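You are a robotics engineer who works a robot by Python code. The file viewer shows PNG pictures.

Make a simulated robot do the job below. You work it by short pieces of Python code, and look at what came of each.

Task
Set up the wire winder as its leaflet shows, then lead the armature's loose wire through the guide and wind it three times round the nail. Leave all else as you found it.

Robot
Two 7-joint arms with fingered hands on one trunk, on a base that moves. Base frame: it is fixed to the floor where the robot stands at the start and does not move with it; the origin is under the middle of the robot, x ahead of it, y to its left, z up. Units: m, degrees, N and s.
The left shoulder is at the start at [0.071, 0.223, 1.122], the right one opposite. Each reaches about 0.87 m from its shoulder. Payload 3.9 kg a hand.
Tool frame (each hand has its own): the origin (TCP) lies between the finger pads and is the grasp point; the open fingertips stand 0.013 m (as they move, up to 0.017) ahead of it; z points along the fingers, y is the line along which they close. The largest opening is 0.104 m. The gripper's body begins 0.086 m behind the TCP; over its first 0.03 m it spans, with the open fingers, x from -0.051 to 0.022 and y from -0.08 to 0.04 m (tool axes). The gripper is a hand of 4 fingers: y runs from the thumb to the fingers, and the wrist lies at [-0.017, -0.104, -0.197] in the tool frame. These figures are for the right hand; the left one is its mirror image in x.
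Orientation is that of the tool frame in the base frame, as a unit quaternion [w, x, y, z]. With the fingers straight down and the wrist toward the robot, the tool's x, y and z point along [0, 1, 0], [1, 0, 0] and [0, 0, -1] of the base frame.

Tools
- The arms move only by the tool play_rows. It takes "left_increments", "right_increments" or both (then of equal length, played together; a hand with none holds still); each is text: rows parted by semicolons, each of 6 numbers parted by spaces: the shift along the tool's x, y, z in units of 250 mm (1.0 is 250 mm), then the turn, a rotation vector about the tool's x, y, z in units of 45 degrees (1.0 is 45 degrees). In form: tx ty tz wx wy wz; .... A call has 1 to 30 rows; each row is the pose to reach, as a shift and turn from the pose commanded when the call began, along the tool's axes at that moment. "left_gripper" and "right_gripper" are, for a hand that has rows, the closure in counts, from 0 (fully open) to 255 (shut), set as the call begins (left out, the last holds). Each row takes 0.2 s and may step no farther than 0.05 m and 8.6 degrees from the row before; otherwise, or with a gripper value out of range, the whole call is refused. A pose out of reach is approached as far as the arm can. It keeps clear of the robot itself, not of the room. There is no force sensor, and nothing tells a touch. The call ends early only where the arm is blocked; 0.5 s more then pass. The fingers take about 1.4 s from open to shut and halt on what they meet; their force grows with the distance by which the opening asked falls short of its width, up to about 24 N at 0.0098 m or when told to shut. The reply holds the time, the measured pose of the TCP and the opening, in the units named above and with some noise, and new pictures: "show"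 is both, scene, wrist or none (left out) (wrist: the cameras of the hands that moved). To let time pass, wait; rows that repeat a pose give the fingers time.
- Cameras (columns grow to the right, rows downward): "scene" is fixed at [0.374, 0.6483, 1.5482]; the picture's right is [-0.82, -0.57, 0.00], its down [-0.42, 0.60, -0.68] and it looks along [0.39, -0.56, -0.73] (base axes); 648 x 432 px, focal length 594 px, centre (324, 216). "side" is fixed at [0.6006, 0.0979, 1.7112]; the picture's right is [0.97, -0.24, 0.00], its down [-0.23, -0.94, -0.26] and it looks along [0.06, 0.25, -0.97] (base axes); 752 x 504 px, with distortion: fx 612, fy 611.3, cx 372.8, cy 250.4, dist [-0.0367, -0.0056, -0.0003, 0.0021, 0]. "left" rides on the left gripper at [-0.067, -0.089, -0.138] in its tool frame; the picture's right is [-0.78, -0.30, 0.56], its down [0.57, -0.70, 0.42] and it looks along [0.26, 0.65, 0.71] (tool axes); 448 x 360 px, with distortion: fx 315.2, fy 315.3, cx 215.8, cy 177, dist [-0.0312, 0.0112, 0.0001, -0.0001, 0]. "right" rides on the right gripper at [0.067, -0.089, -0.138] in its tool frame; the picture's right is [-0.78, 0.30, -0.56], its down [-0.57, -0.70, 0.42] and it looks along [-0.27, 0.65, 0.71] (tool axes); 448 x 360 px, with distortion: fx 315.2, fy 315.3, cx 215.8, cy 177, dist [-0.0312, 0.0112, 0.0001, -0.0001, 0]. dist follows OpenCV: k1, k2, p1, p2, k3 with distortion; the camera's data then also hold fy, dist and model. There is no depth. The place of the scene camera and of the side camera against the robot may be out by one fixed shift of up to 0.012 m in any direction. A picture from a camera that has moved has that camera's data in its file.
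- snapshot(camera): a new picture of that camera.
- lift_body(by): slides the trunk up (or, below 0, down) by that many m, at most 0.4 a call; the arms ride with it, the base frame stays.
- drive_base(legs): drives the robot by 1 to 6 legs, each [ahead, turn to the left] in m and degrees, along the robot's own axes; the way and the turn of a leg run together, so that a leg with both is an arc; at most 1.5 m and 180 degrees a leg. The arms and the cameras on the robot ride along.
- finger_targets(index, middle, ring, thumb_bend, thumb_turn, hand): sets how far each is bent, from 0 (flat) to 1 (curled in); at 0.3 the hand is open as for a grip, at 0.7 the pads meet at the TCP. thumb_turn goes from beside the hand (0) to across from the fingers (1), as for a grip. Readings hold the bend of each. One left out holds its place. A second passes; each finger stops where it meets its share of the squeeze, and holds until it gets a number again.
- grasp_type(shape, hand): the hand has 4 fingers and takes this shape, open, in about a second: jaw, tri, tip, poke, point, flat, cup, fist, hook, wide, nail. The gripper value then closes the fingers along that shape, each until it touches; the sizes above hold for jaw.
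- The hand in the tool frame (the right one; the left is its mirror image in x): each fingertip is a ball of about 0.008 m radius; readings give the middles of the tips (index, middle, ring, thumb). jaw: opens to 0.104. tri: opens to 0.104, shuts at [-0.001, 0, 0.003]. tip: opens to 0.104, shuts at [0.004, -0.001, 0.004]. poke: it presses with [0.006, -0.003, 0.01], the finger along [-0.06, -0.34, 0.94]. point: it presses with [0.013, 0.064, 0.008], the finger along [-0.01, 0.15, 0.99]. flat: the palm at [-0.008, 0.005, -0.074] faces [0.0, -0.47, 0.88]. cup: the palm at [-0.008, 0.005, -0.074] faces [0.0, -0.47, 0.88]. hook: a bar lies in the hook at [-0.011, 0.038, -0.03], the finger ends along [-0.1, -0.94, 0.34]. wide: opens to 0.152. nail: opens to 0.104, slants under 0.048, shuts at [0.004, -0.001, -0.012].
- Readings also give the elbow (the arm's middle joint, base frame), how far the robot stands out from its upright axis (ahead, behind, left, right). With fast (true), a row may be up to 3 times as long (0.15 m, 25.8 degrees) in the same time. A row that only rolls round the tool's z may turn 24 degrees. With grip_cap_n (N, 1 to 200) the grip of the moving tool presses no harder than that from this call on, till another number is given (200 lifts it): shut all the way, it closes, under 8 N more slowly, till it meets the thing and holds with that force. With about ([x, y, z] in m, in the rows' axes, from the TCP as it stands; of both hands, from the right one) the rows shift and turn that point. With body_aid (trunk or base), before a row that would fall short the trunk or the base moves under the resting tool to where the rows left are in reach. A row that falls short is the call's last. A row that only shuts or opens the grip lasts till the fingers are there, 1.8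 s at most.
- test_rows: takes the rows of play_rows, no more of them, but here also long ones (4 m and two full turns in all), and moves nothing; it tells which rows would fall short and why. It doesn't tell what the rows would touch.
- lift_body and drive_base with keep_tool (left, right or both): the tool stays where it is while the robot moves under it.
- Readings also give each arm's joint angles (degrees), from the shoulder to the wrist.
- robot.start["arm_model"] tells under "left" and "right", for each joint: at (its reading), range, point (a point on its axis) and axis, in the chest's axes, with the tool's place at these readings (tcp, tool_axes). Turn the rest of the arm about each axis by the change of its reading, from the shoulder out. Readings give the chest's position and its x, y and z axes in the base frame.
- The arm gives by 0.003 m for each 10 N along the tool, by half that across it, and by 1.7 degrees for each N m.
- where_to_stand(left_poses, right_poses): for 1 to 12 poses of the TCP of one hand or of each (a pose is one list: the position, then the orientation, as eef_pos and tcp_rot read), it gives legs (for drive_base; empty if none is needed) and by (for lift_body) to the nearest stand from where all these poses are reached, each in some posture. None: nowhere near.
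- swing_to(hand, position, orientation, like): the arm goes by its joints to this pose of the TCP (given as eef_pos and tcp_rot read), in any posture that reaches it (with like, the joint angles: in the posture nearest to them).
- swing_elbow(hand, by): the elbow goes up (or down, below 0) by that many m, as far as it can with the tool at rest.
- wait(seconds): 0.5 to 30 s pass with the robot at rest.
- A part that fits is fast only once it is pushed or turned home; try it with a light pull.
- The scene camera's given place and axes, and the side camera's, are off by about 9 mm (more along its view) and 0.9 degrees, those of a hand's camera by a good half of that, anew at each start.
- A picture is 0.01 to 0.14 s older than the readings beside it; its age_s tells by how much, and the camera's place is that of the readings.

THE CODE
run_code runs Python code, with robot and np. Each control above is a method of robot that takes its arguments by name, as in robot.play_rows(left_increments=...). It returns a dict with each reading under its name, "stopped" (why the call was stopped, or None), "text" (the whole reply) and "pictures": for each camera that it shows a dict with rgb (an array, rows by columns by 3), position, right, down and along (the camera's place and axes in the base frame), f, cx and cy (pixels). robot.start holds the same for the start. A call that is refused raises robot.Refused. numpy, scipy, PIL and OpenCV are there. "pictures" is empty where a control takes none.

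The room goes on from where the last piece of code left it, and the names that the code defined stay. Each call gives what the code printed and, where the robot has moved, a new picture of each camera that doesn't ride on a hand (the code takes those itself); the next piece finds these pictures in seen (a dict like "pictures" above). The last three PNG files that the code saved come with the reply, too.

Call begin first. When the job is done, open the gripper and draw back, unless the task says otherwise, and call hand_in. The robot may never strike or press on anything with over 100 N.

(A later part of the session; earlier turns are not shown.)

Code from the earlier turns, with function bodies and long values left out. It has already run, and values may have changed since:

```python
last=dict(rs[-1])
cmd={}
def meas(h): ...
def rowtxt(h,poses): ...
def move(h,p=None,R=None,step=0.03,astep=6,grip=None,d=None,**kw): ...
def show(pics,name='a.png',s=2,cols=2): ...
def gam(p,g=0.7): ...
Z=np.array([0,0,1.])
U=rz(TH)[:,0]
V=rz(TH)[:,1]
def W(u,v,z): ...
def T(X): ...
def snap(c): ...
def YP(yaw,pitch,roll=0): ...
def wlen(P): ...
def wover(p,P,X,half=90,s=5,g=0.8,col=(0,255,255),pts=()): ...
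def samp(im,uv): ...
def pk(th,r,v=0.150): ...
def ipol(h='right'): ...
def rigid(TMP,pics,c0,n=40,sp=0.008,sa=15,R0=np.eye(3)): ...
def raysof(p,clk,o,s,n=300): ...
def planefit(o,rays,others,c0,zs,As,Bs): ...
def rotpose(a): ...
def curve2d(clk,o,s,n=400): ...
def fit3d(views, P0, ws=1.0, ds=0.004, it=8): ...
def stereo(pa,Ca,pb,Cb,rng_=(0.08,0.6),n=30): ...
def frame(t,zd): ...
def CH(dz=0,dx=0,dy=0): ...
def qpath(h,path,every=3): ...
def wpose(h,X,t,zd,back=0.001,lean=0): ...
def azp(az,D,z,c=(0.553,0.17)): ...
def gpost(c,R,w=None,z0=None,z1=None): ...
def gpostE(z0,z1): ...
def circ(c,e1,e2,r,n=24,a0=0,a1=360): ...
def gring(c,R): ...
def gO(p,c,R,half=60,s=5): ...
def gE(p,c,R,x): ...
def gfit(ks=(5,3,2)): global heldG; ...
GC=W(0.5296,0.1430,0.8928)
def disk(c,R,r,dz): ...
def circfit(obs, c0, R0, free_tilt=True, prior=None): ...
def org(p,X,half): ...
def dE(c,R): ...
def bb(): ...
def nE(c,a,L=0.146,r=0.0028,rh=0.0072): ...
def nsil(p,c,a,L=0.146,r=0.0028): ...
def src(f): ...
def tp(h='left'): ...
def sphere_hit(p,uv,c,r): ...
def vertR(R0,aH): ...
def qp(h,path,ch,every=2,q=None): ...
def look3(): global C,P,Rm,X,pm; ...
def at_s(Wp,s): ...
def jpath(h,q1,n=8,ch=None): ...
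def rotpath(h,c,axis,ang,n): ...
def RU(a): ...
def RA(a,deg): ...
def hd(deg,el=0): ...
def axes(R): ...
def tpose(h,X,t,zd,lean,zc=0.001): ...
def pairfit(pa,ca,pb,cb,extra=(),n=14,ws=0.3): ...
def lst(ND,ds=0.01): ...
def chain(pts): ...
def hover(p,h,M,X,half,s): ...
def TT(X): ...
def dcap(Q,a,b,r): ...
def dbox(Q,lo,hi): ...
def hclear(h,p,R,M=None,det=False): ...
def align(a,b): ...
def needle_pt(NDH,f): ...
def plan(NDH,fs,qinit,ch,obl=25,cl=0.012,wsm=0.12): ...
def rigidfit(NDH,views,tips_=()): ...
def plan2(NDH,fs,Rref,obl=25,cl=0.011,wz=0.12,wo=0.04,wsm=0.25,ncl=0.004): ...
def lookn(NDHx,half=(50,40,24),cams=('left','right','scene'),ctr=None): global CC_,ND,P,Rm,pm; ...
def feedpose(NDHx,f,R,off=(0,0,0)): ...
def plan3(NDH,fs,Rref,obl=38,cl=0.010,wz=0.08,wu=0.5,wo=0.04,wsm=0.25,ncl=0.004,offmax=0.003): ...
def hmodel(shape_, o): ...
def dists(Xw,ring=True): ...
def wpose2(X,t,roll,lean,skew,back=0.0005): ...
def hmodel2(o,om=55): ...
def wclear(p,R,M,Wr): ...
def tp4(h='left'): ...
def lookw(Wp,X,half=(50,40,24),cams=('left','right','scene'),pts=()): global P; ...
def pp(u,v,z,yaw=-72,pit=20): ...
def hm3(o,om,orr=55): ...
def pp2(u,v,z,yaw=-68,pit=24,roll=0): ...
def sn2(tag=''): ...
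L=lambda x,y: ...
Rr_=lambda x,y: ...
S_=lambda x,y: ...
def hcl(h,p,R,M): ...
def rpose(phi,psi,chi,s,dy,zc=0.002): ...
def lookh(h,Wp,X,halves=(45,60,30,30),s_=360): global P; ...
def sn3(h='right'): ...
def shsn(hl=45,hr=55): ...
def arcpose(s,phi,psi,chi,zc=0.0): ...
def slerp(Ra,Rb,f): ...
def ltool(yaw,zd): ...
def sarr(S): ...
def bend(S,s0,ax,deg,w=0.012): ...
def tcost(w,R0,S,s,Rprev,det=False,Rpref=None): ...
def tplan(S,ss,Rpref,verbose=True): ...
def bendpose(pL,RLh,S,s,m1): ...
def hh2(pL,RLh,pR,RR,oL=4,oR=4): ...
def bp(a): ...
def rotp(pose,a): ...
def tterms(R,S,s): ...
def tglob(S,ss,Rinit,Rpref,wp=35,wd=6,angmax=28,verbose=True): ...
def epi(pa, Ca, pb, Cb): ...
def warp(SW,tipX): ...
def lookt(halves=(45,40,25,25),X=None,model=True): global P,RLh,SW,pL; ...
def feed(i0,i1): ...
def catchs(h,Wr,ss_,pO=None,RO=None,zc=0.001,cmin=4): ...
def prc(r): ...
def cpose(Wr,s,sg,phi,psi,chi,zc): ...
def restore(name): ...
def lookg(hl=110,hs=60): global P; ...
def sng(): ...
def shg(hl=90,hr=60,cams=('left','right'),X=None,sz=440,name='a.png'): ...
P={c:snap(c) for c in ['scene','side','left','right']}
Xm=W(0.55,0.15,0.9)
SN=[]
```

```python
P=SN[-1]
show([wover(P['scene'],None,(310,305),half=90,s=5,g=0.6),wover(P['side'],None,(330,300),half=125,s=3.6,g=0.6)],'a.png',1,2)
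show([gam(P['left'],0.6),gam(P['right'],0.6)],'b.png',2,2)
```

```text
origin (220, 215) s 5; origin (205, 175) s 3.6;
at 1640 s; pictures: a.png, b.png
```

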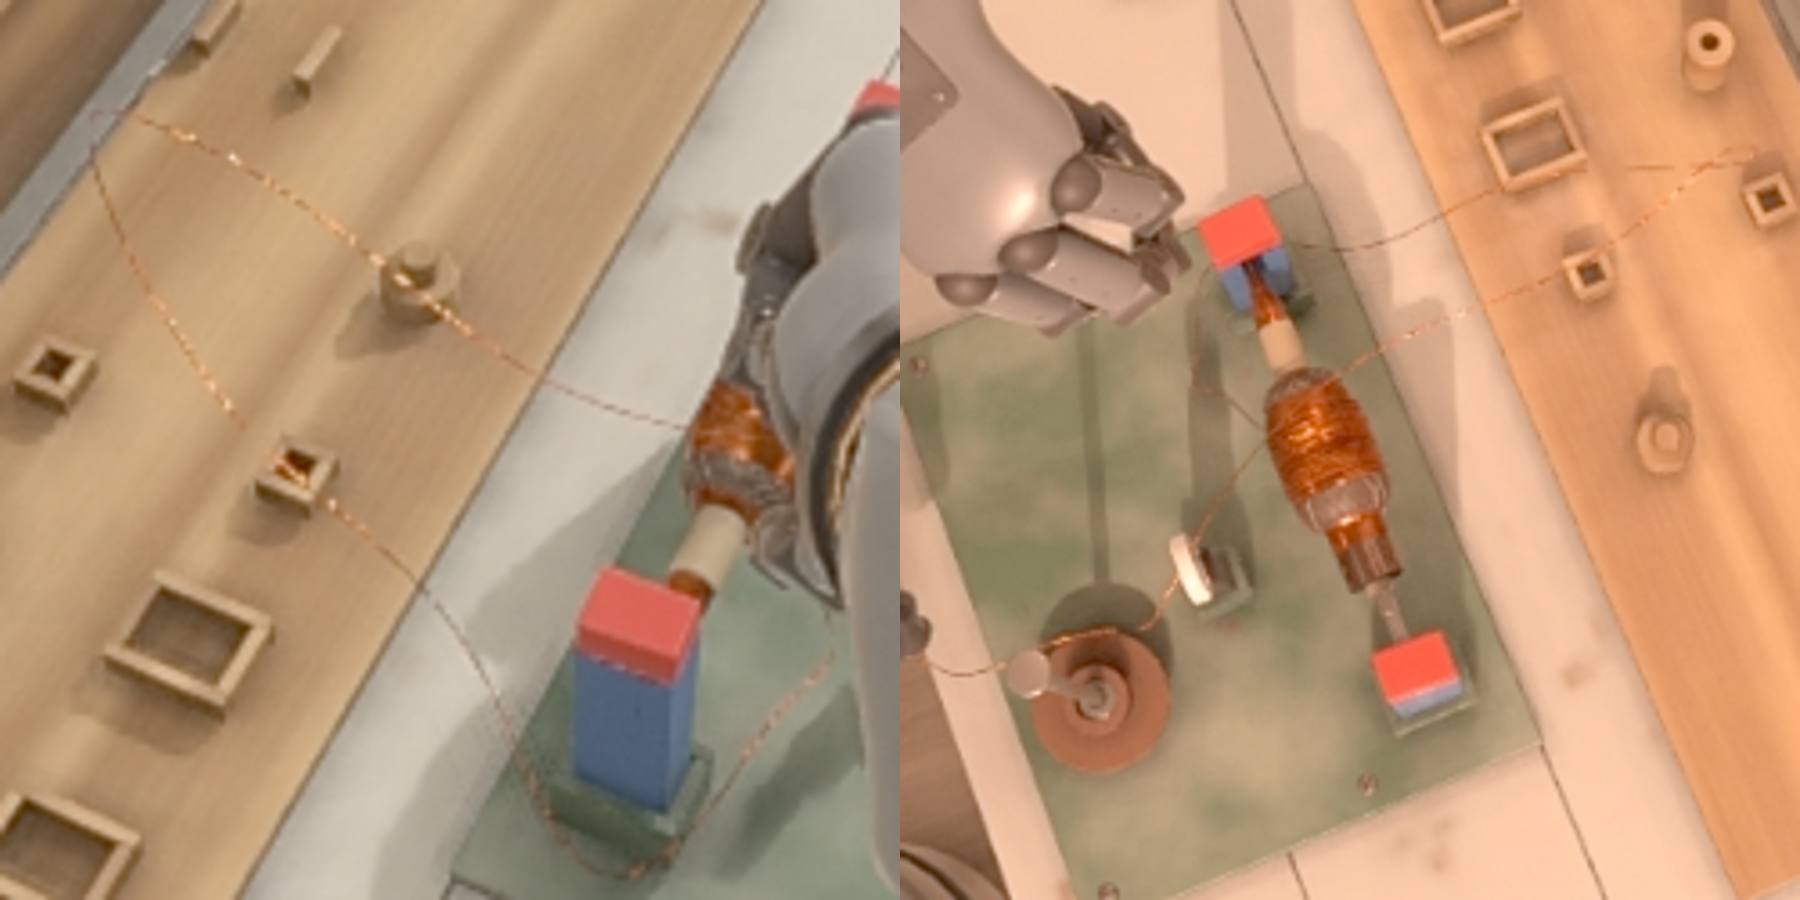

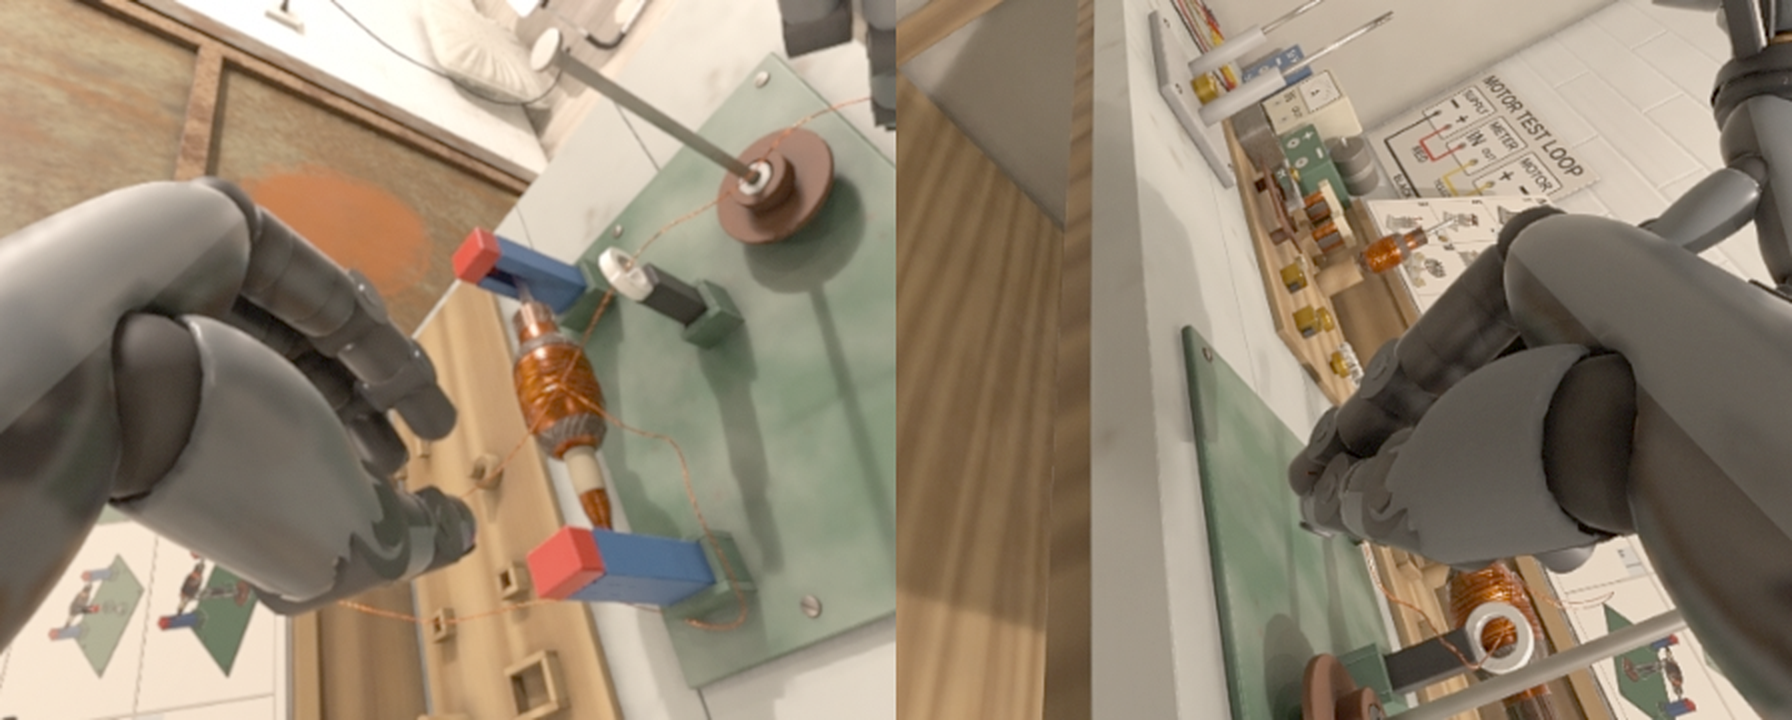

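```python
o1=(205,175)
sf=[(922,655),(945,672),(975,674),(1005,662),(1045,645),(1085,635),(1120,630),(1148,626),(1165,600),(1178,580),(1200,535),(1215,505),(1245,465),(1270,437),(1330,385)]
lf=[(868,98),(840,101),(812,113),(790,130),(760,165),(735,193),(715,204),(690,215),(660,232),(638,255),(628,268),(610,295),(595,325),(575,360),(555,395),(530,435),(505,465),(470,495)]
FR=epi(P['side'],curve2d([(x-900,y) for x,y in sf],o1,3.6,50),P['left'],curve2d(lf,(0,0),2,250))
print(np.round([T(x) for x in FR[::3]],3))
ssu=[(1330,385),(1380,355),(1430,326),(1490,302),(1550,283),(1600,255),(1650,215),(1700,175),(1740,153)]
csu=[(720,432),(685,428),(620,410),(550,382),(480,338),(420,295),(350,238),(280,186),(220,150),(160,123),(110,110),(95,118)]
SU=epi(P['side'],curve2d([(x-900,y) for x,y in ssu],o1,3.6,40),P['scene'],curve2d(csu,(220,215),5,200))
print(np.round([T(x) for x in SU[::4]],3))
san=[(1755,152),(1740,165),(1690,170),(1630,166),(1560,172),(1500,192),(1440,218),(1390,240),(1340,248),(1290,243)]
can=[(95,118),(93,150),(105,200),(135,270),(175,335),(215,390),(250,432),(290,468),(335,510),(400,565),(450,625),(495,695),(530,775),(560,840),(590,870),(630,875)]
AN=epi(P['side'],curve2d([(x-900,y) for x,y in san],o1,3.6,40),P['scene'],curve2d(can,(220,215),5,200))
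print(np.round([T(x) for x in AN[::4]],3))
pR_,RR_=meas('right'); print(T(pR_),np.round((FR[:9:2]-pR_)@RR_*1000).tolist())
show([wover(P['right'],None,pR_,half=40,s=10,g=0.5),wover(P['side'],None,pR_,half=30,s=13.3,g=0.5)],'a.png',1,2)
```

```text
[[0.423 0.152 0.883]
 [0.429 0.142 0.879]
 [0.441 0.138 0.882]
 [0.453 0.138 0.883]
 [0.465 0.138 0.88 ]
 [0.477 0.137 0.878]
 [0.49  0.134 0.881]
 [0.502 0.13  0.883]
 [0.513 0.134 0.89 ]
 [0.523 0.141 0.895]
 [0.532 0.148 0.899]
 [0.541 0.156 0.902]
 [0.551 0.163 0.904]
 [0.562 0.169 0.905]
 [0.573 0.174 0.906]
 [0.584 0.179 0.906]
 [0.596 0.183 0.905]]
[[0.6   0.184 0.905]
 [0.618 0.187 0.904]
 [0.635 0.189 0.907]
 [0.653 0.189 0.911]
 [0.671 0.187 0.915]
 [0.688 0.185 0.92 ]
 [0.705 0.185 0.93 ]
 [0.721 0.186 0.942]
 [0.736 0.19  0.952]
 [0.752 0.193 0.958]]
[[0.773 0.195 0.946]
 [0.762 0.203 0.913]
 [0.746 0.213 0.907]
 [0.73  0.222 0.903]
 [0.712 0.229 0.896]
 [0.694 0.233 0.89 ]
 [0.676 0.235 0.88 ]
 [0.657 0.237 0.869]
 [0.638 0.243 0.852]
 [0.62  0.253 0.836]]
[0.4094 0.1647 0.8776] [[-19.0, -5.0, -0.0], [-21.0, -13.0, 3.0], [-30.0, -15.0, 4.0], [-39.0, -15.0, 6.0], [-46.0, -12.0, 10.0]]
origin (181, 204) s 10; origin (170, 322) s 13.3;
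at 1640 s; pictures: a.png
```

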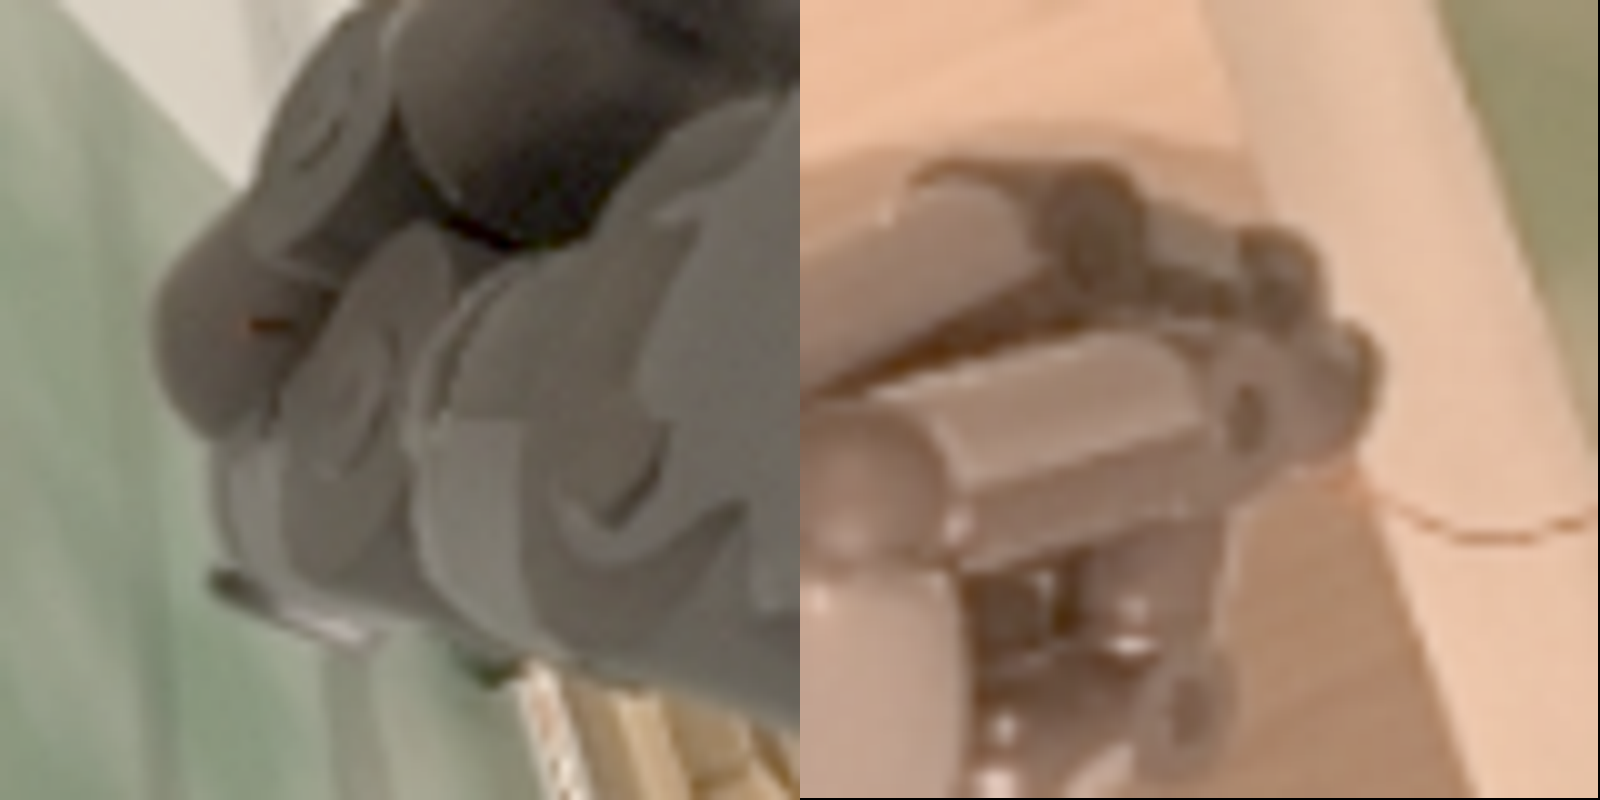

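```python
NA=W(0.4729,0.1156,0.0)
def pol(phi,r,z): return NA+r*hd(phi)+z*Z
print(T(hd(90)),last['right_joint angles'],[j['range'] for j in robot.start['arm_model']['right']['joints']] if 'joints' in robot.start['arm_model']['right'] else robot.start['arm_model']['right'].keys())
for yaw,pit in [(110,5),(100,10),(120,0),(90,10)]:
    Rw=YP(yaw,pit); c0=cmd['right']
    wp=[(W(0.385,0.145,0.878),slerp(c0[1],Rw,0.4)),(W(0.36,0.118,0.878),slerp(c0[1],Rw,0.8)),(W(0.33,0.09,0.878),Rw),(W(0.305,0.06,0.88),Rw),(W(0.29,0.02,0.88),Rw),(W(0.295,-0.03,0.88),Rw),(W(0.32,-0.08,0.88),Rw),(W(0.37,-0.115,0.88),Rw)]
    t_=robot.test_rows(right_increments=rowtxt('right',wp)); print(yaw,pit,t_['text'].split('\n')[0][:300])
```

```text
[0. 1. 0.] [43.1, 13.7, -93.0, 85.3, 137.7, 28.7, -110.1] dict_keys(['at', 'range', 'point', 'axis', 'slides', 'tcp', 'tool_axes'])
110 5 every row is in reach
100 10 every row is in reach
120 0 every row is in reach
90 10 every row is in reach
at 1640 s; pictures: scene, side
```

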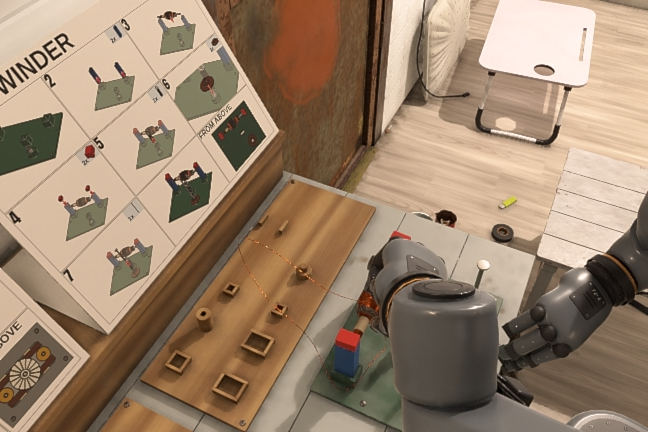

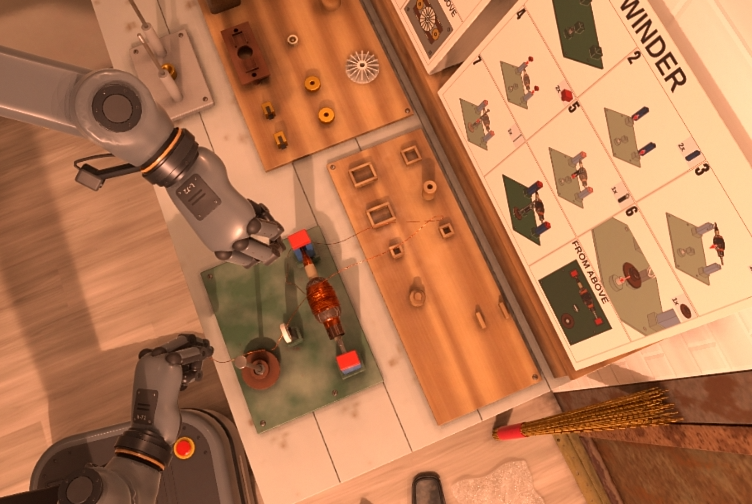

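```python
Rw=YP(105,8); Rs0=cmd['right'][1]; SN=[]
for k in range(3):
    move('right',cmd['right'][0]-0.015*U,slerp(Rs0,Rw,0.1*(k+1)),step=0.003,astep=2,quiet=True); sng()
print(T(meas('right')[0]),tp('right'),last['right_joint angles'])
def shp(): show([wover(s[c],None,X,half=hh_,s=250/hh_,g=0.6) for c,hh_,X in (('left',90,W(0.51,0.135,0.885)),('side',110,W(0.53,0.16,0.89)),('scene',90,(300,300))) for s in SN],'a.png',1,len(SN))
shp()
```

```text
[0.3642 0.1662 0.8765] [[7.8, 1.8, 3.9], [-11.1, 0.4, 2.9], [-1.2, -2.5, 3.6]] [58.4, 13.0, -103.2, 88.7, 157.2, 23.7, -111.2]
origin (241, 30) s 2.7777777777777777; origin (241, 30) s 2.7777777777777777; origin (241, 30) s 2.7777777777777777; origin (173, 209) s 2.272727272727273; origin (173, 209) s 2.272727272727273; origin (173, 209) s 2.272727272727273; origin (210, 210) s 2.7777777777777777; origin (210, 210) s 2.7777777777777777; origin (210, 210) s 2.7777777777777777;
at 1644 s; pictures: scene, side, a.png
```

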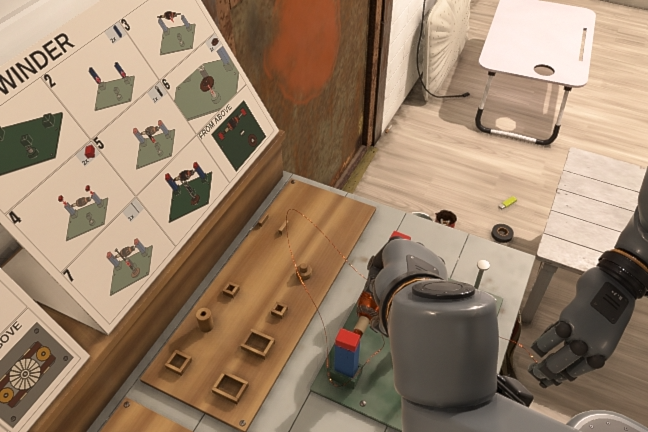

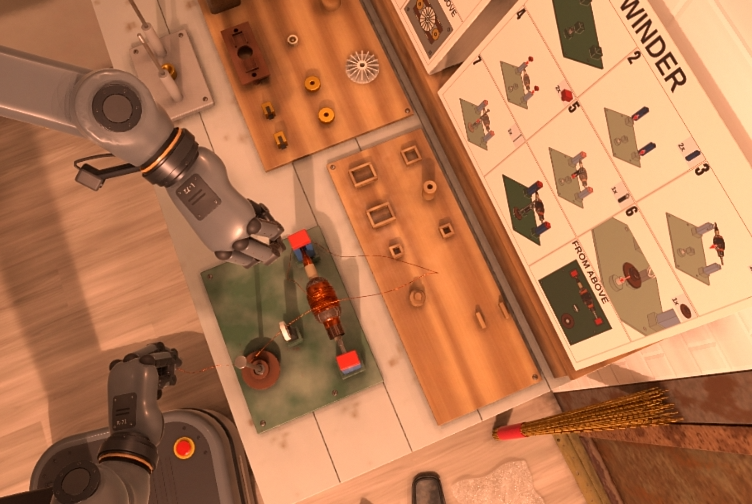

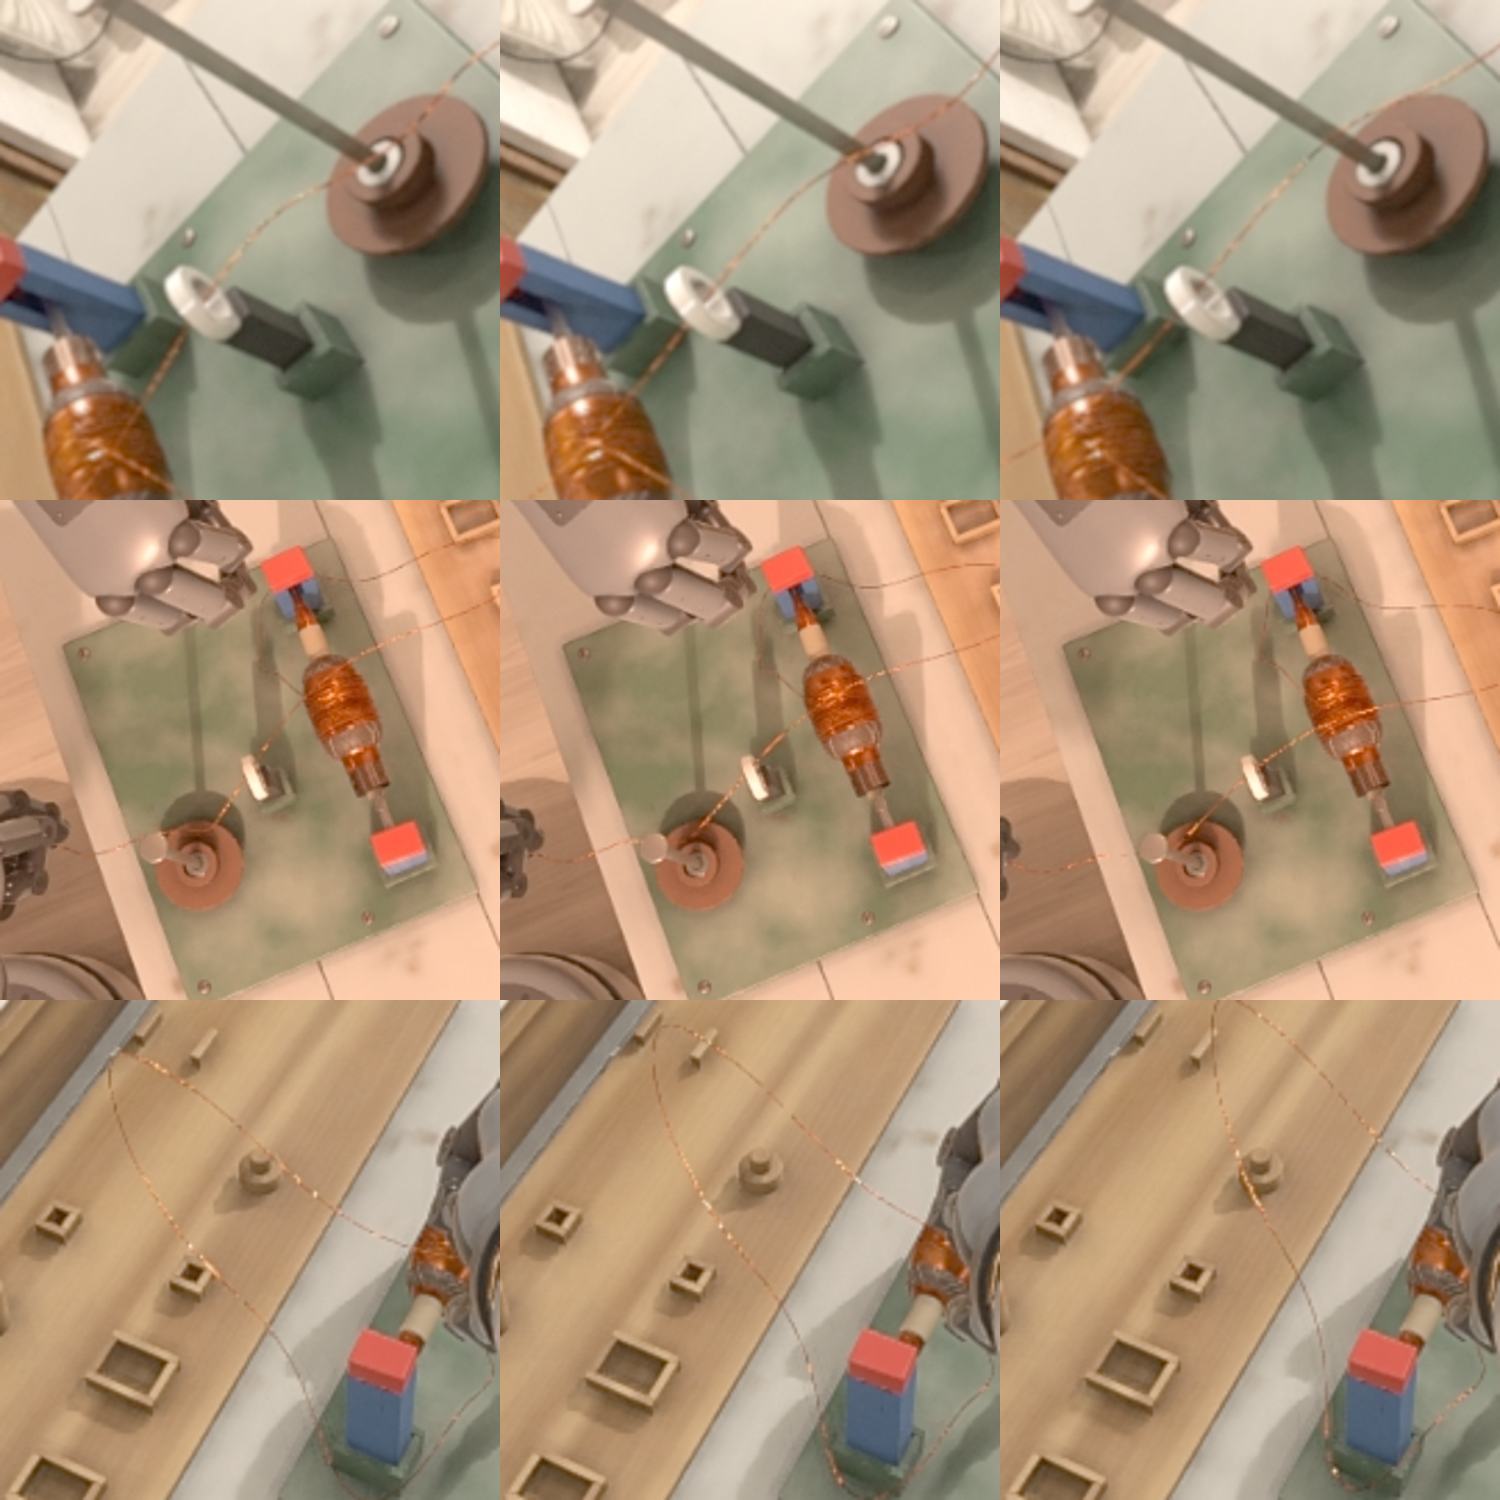

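```python
print(robot.start['arm_model']['right']['range'])
SN=[]
for k,(u_,v_) in enumerate([(0.346,0.158),(0.330,0.142),(0.317,0.118)]):
    r=move('right',W(u_,v_,0.879),slerp(Rs0,Rw,0.3+0.2*(k+1)),step=0.003,astep=2,quiet=True); sng(); print(T(meas('right')[0]),tp('right'),last['right_joint angles'])
    if r['stopped']: break
shp()
```

```text
[[-66.0, 170.0], [-23.0, 147.0], [-147.0, 147.0], [2.0, 144.0], [-164.0, 164.0], [-115.0, 115.0], [-172.0, 172.0]]
[0.347  0.1597 0.8783] [[7.8, 1.8, 3.9], [-10.4, -1.1, 2.9], [-1.2, -2.5, 3.6]] [70.1, 10.0, -110.3, 88.8, 164.9, 17.4, -105.2]
[0.3309 0.1446 0.8779] [[7.8, 1.8, 3.9], [-10.4, -1.1, 2.9], [-1.2, -2.5, 3.6]] [80.1, 6.4, -117.7, 90.1, 157.7, 11.5, -86.4]
[0.3176 0.1205 0.8782] [[7.8, 1.8, 3.9], [-10.4, -1.1, 2.9], [-1.2, -2.5, 3.6]] [82.3, 8.1, -119.3, 91.9, 145.7, 2.0, -74.1]
origin (241, 31) s 2.7777777777777777; origin (241, 30) s 2.7777777777777777; origin (241, 31) s 2.7777777777777777; origin (173, 209) s 2.272727272727273; origin (173, 209) s 2.272727272727273; origin (173, 209) s 2.272727272727273; origin (210, 210) s 2.7777777777777777; origin (210, 210) s 2.7777777777777777; origin (210, 210) s 2.7777777777777777;
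at 1650 s; pictures: scene, side, a.png
```

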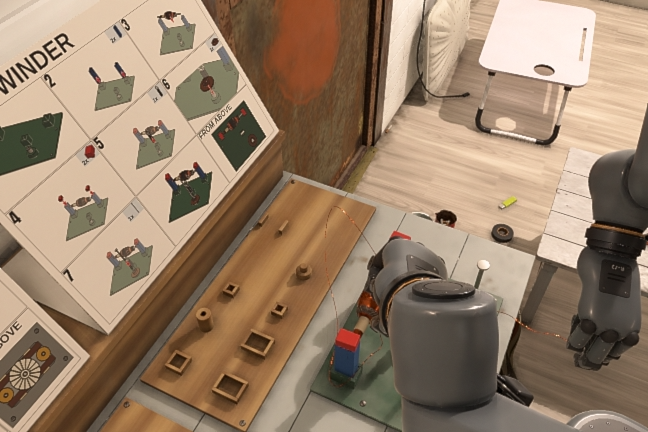

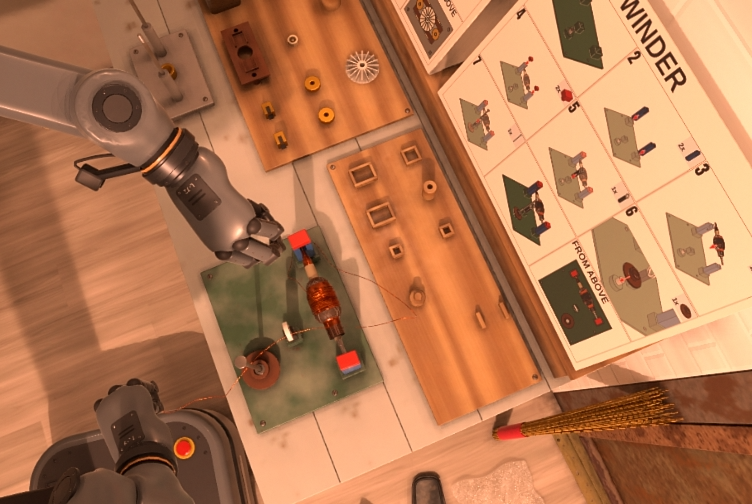

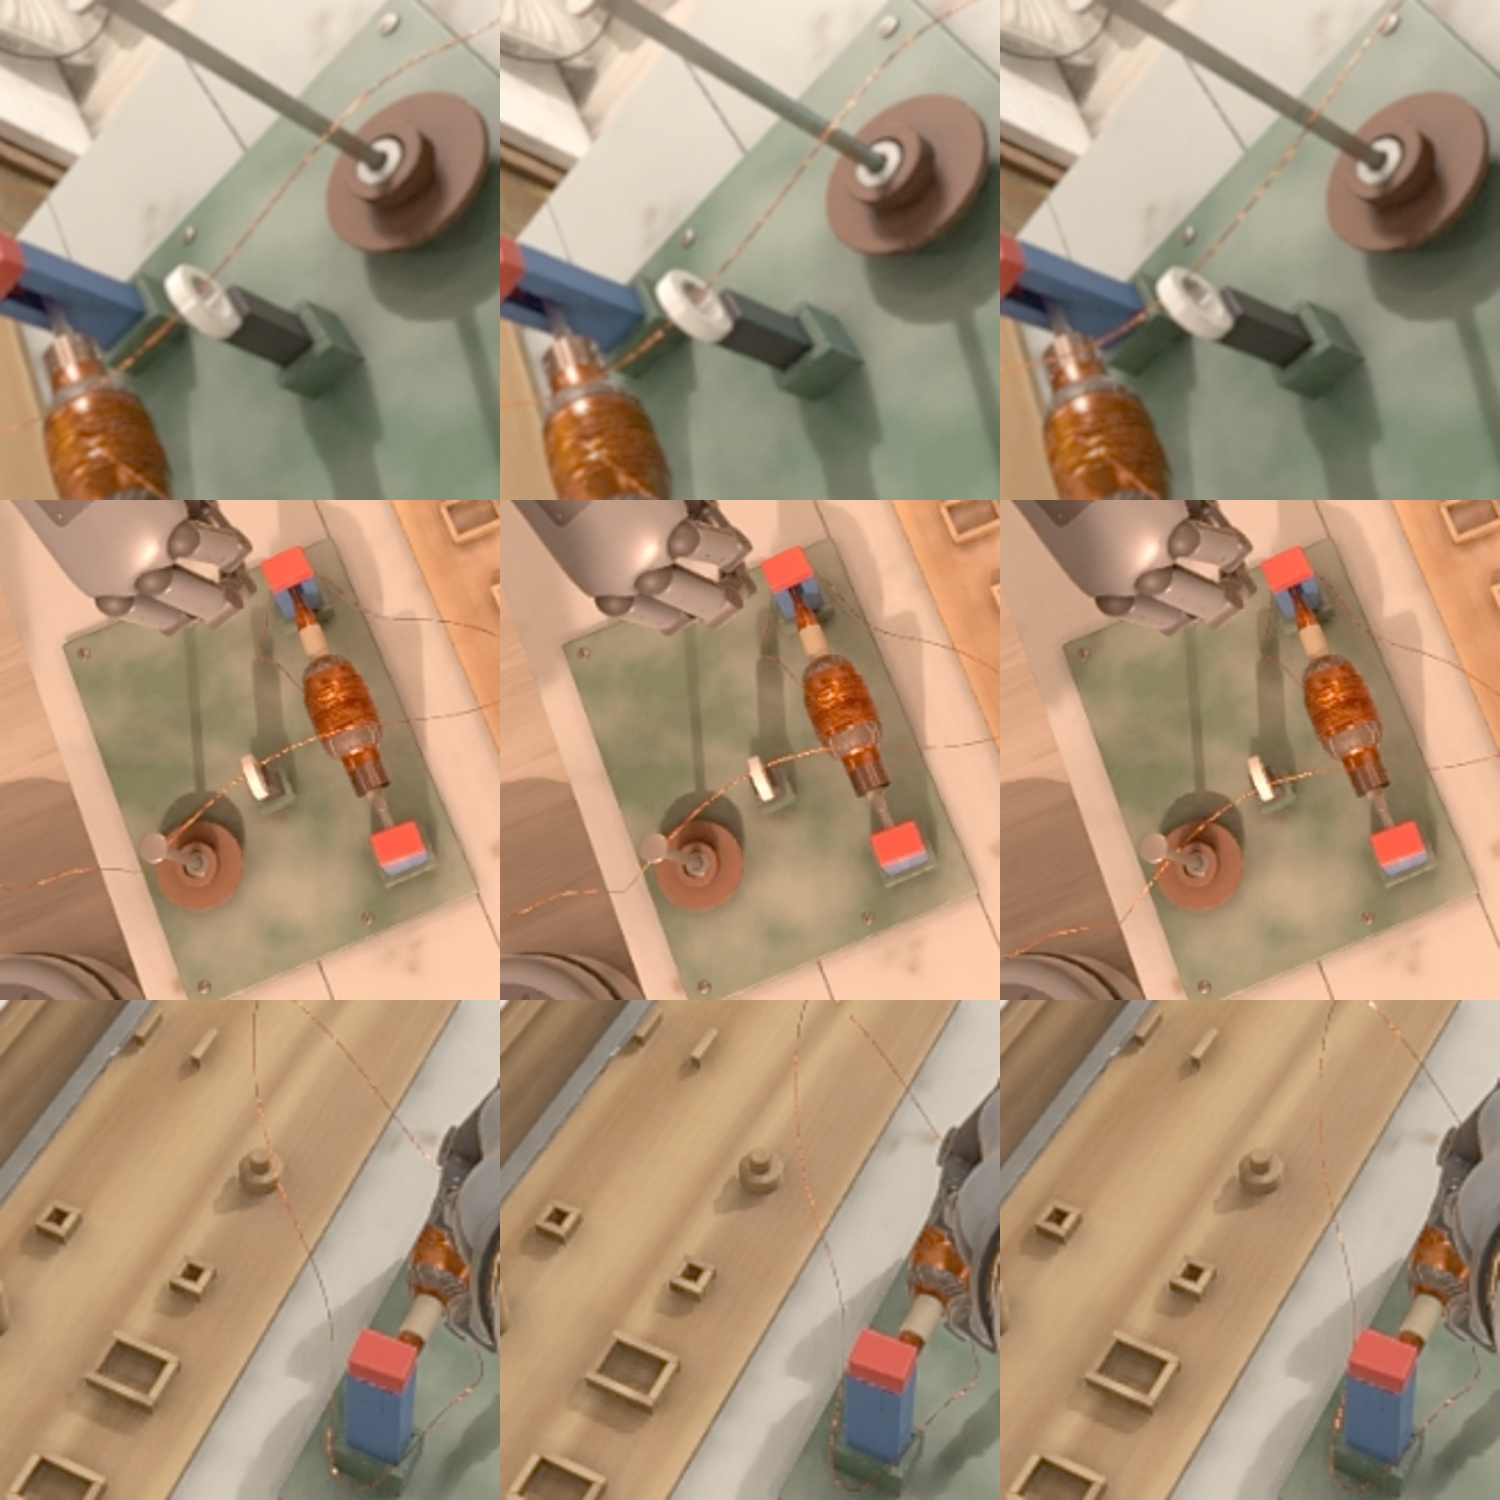

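```python
SN=[]
for k,(ph,r_) in enumerate([(190,0.172),(201,0.189),(212,0.204)]):
    r=move('right',pol(ph,r_,0.879),slerp(Rs0,Rw,1.0) if k==0 else YP(105+5*k,8),step=0.004,astep=2,quiet=True); sng(); print(T(meas('right')[0]),tp('right'),last['right_joint angles'])
    if r['stopped']: break
def shp(): show([wover(s[c],None,X,half=hh_,s=250/hh_,g=0.6) for c,hh_,X in (('left',90,W(0.51,0.135,0.885)),('side',135,W(0.50,0.09,0.89)),('scene',100,(360,290))) for s in SN],'a.png',1,len(SN))
shp()
```

```text
[0.3045 0.0888 0.8789] [[7.8, 1.8, 3.9], [-10.4, -1.1, 2.9], [-1.2, -2.5, 3.6]] [81.9, 12.6, -119.4, 95.2, 143.1, -3.4, -74.3]
[0.2972 0.0494 0.8785] [[7.8, 1.8, 3.9], [-10.4, -1.1, 2.9], [-1.2, -2.5, 3.6]] [78.9, 19.7, -118.0, 98.6, 138.0, -9.5, -78.5]
[0.3009 0.0087 0.878 ] [[7.8, 1.8, 3.9], [-10.4, -1.1, 2.9], [-1.2, -2.5, 3.6]] [75.1, 27.2, -115.2, 100.1, 134.0, -17.8, -84.3]
origin (241, 31) s 2.7777777777777777; origin (239, 31) s 2.7777777777777777; origin (239, 31) s 2.7777777777777777; origin (145, 242) s 1.8518518518518519; origin (145, 242) s 1.8518518518518519; origin (145, 242) s 1.8518518518518519; origin (260, 190) s 2.5; origin (260, 190) s 2.5; origin (260, 190) s 2.5;
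at 1657 s; pictures: scene, side, a.png
```

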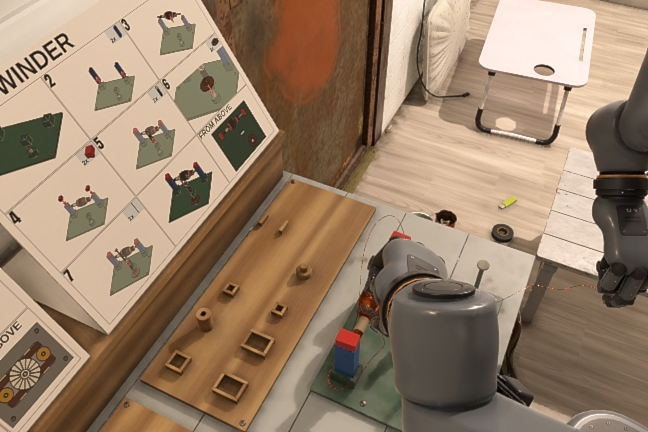

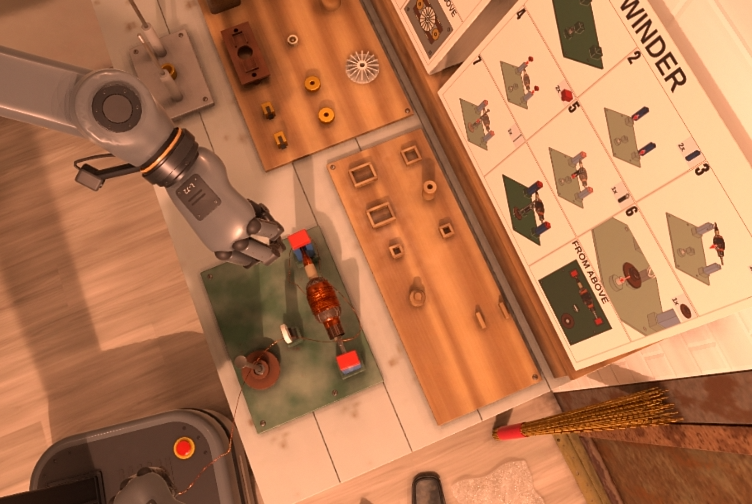

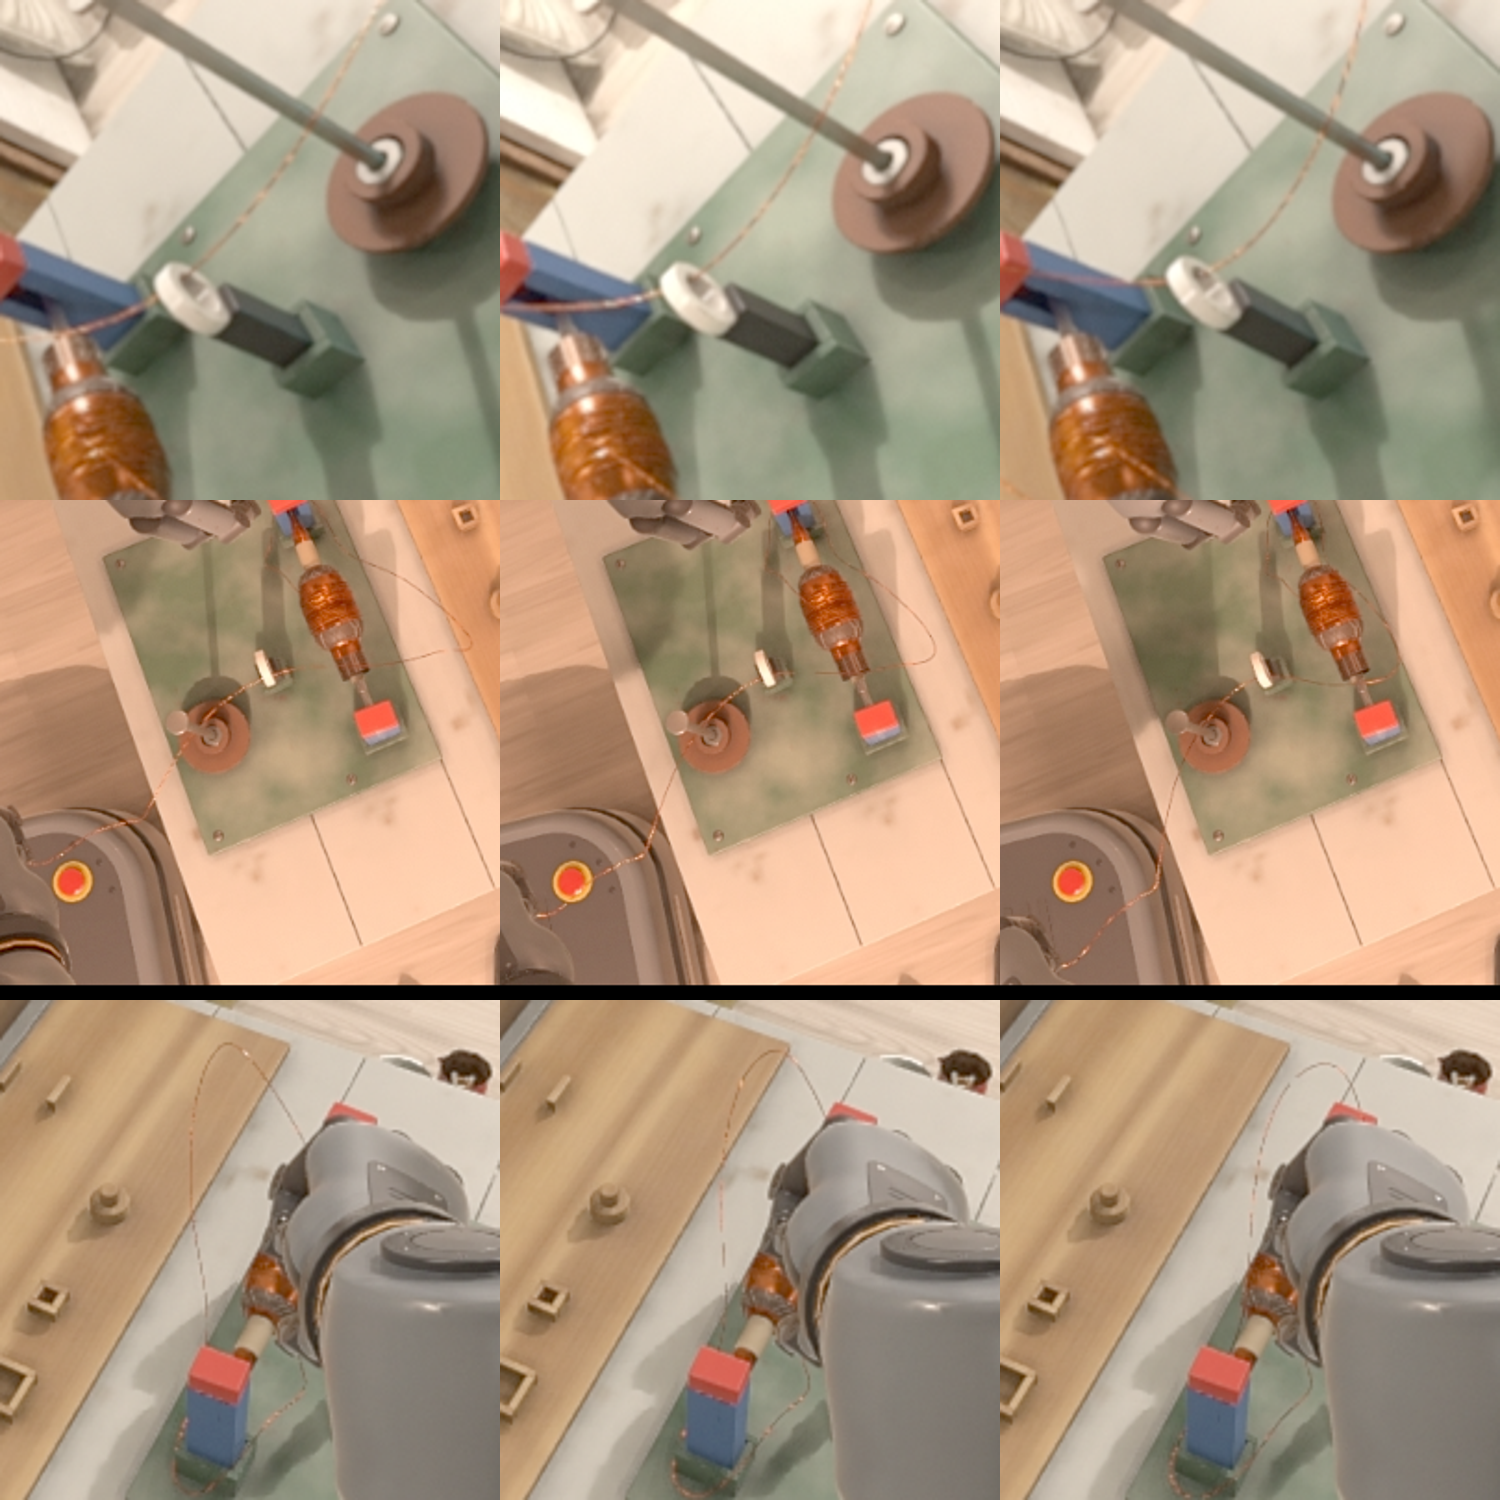

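```python
move('left',W(0.55,0.29,1.05),ltool(-60,0.55*U-0.25*V-0.8*Z),step=0.02)
P={c:snap(c) for c in ['scene','side','left','right']}
show([wover(P['scene'],None,(390,295),half=100,s=4.5,g=0.6),wover(P['side'],None,(310,310),half=90,s=5,g=0.6)],'a.png',1,2)
show([gam(P['left'],0.6),gam(P['right'],0.6)],'b.png',2,2)
```

```text
left uvz [0.5509 0.291  1.0494] err mm [ 0.9  1.  -0.6] deg [ 0.1 -0.3  0. ] w 0.0135
origin (290, 195) s 4.5; origin (220, 220) s 5;
at 1658 s; pictures: scene, side, a.png, b.png
```

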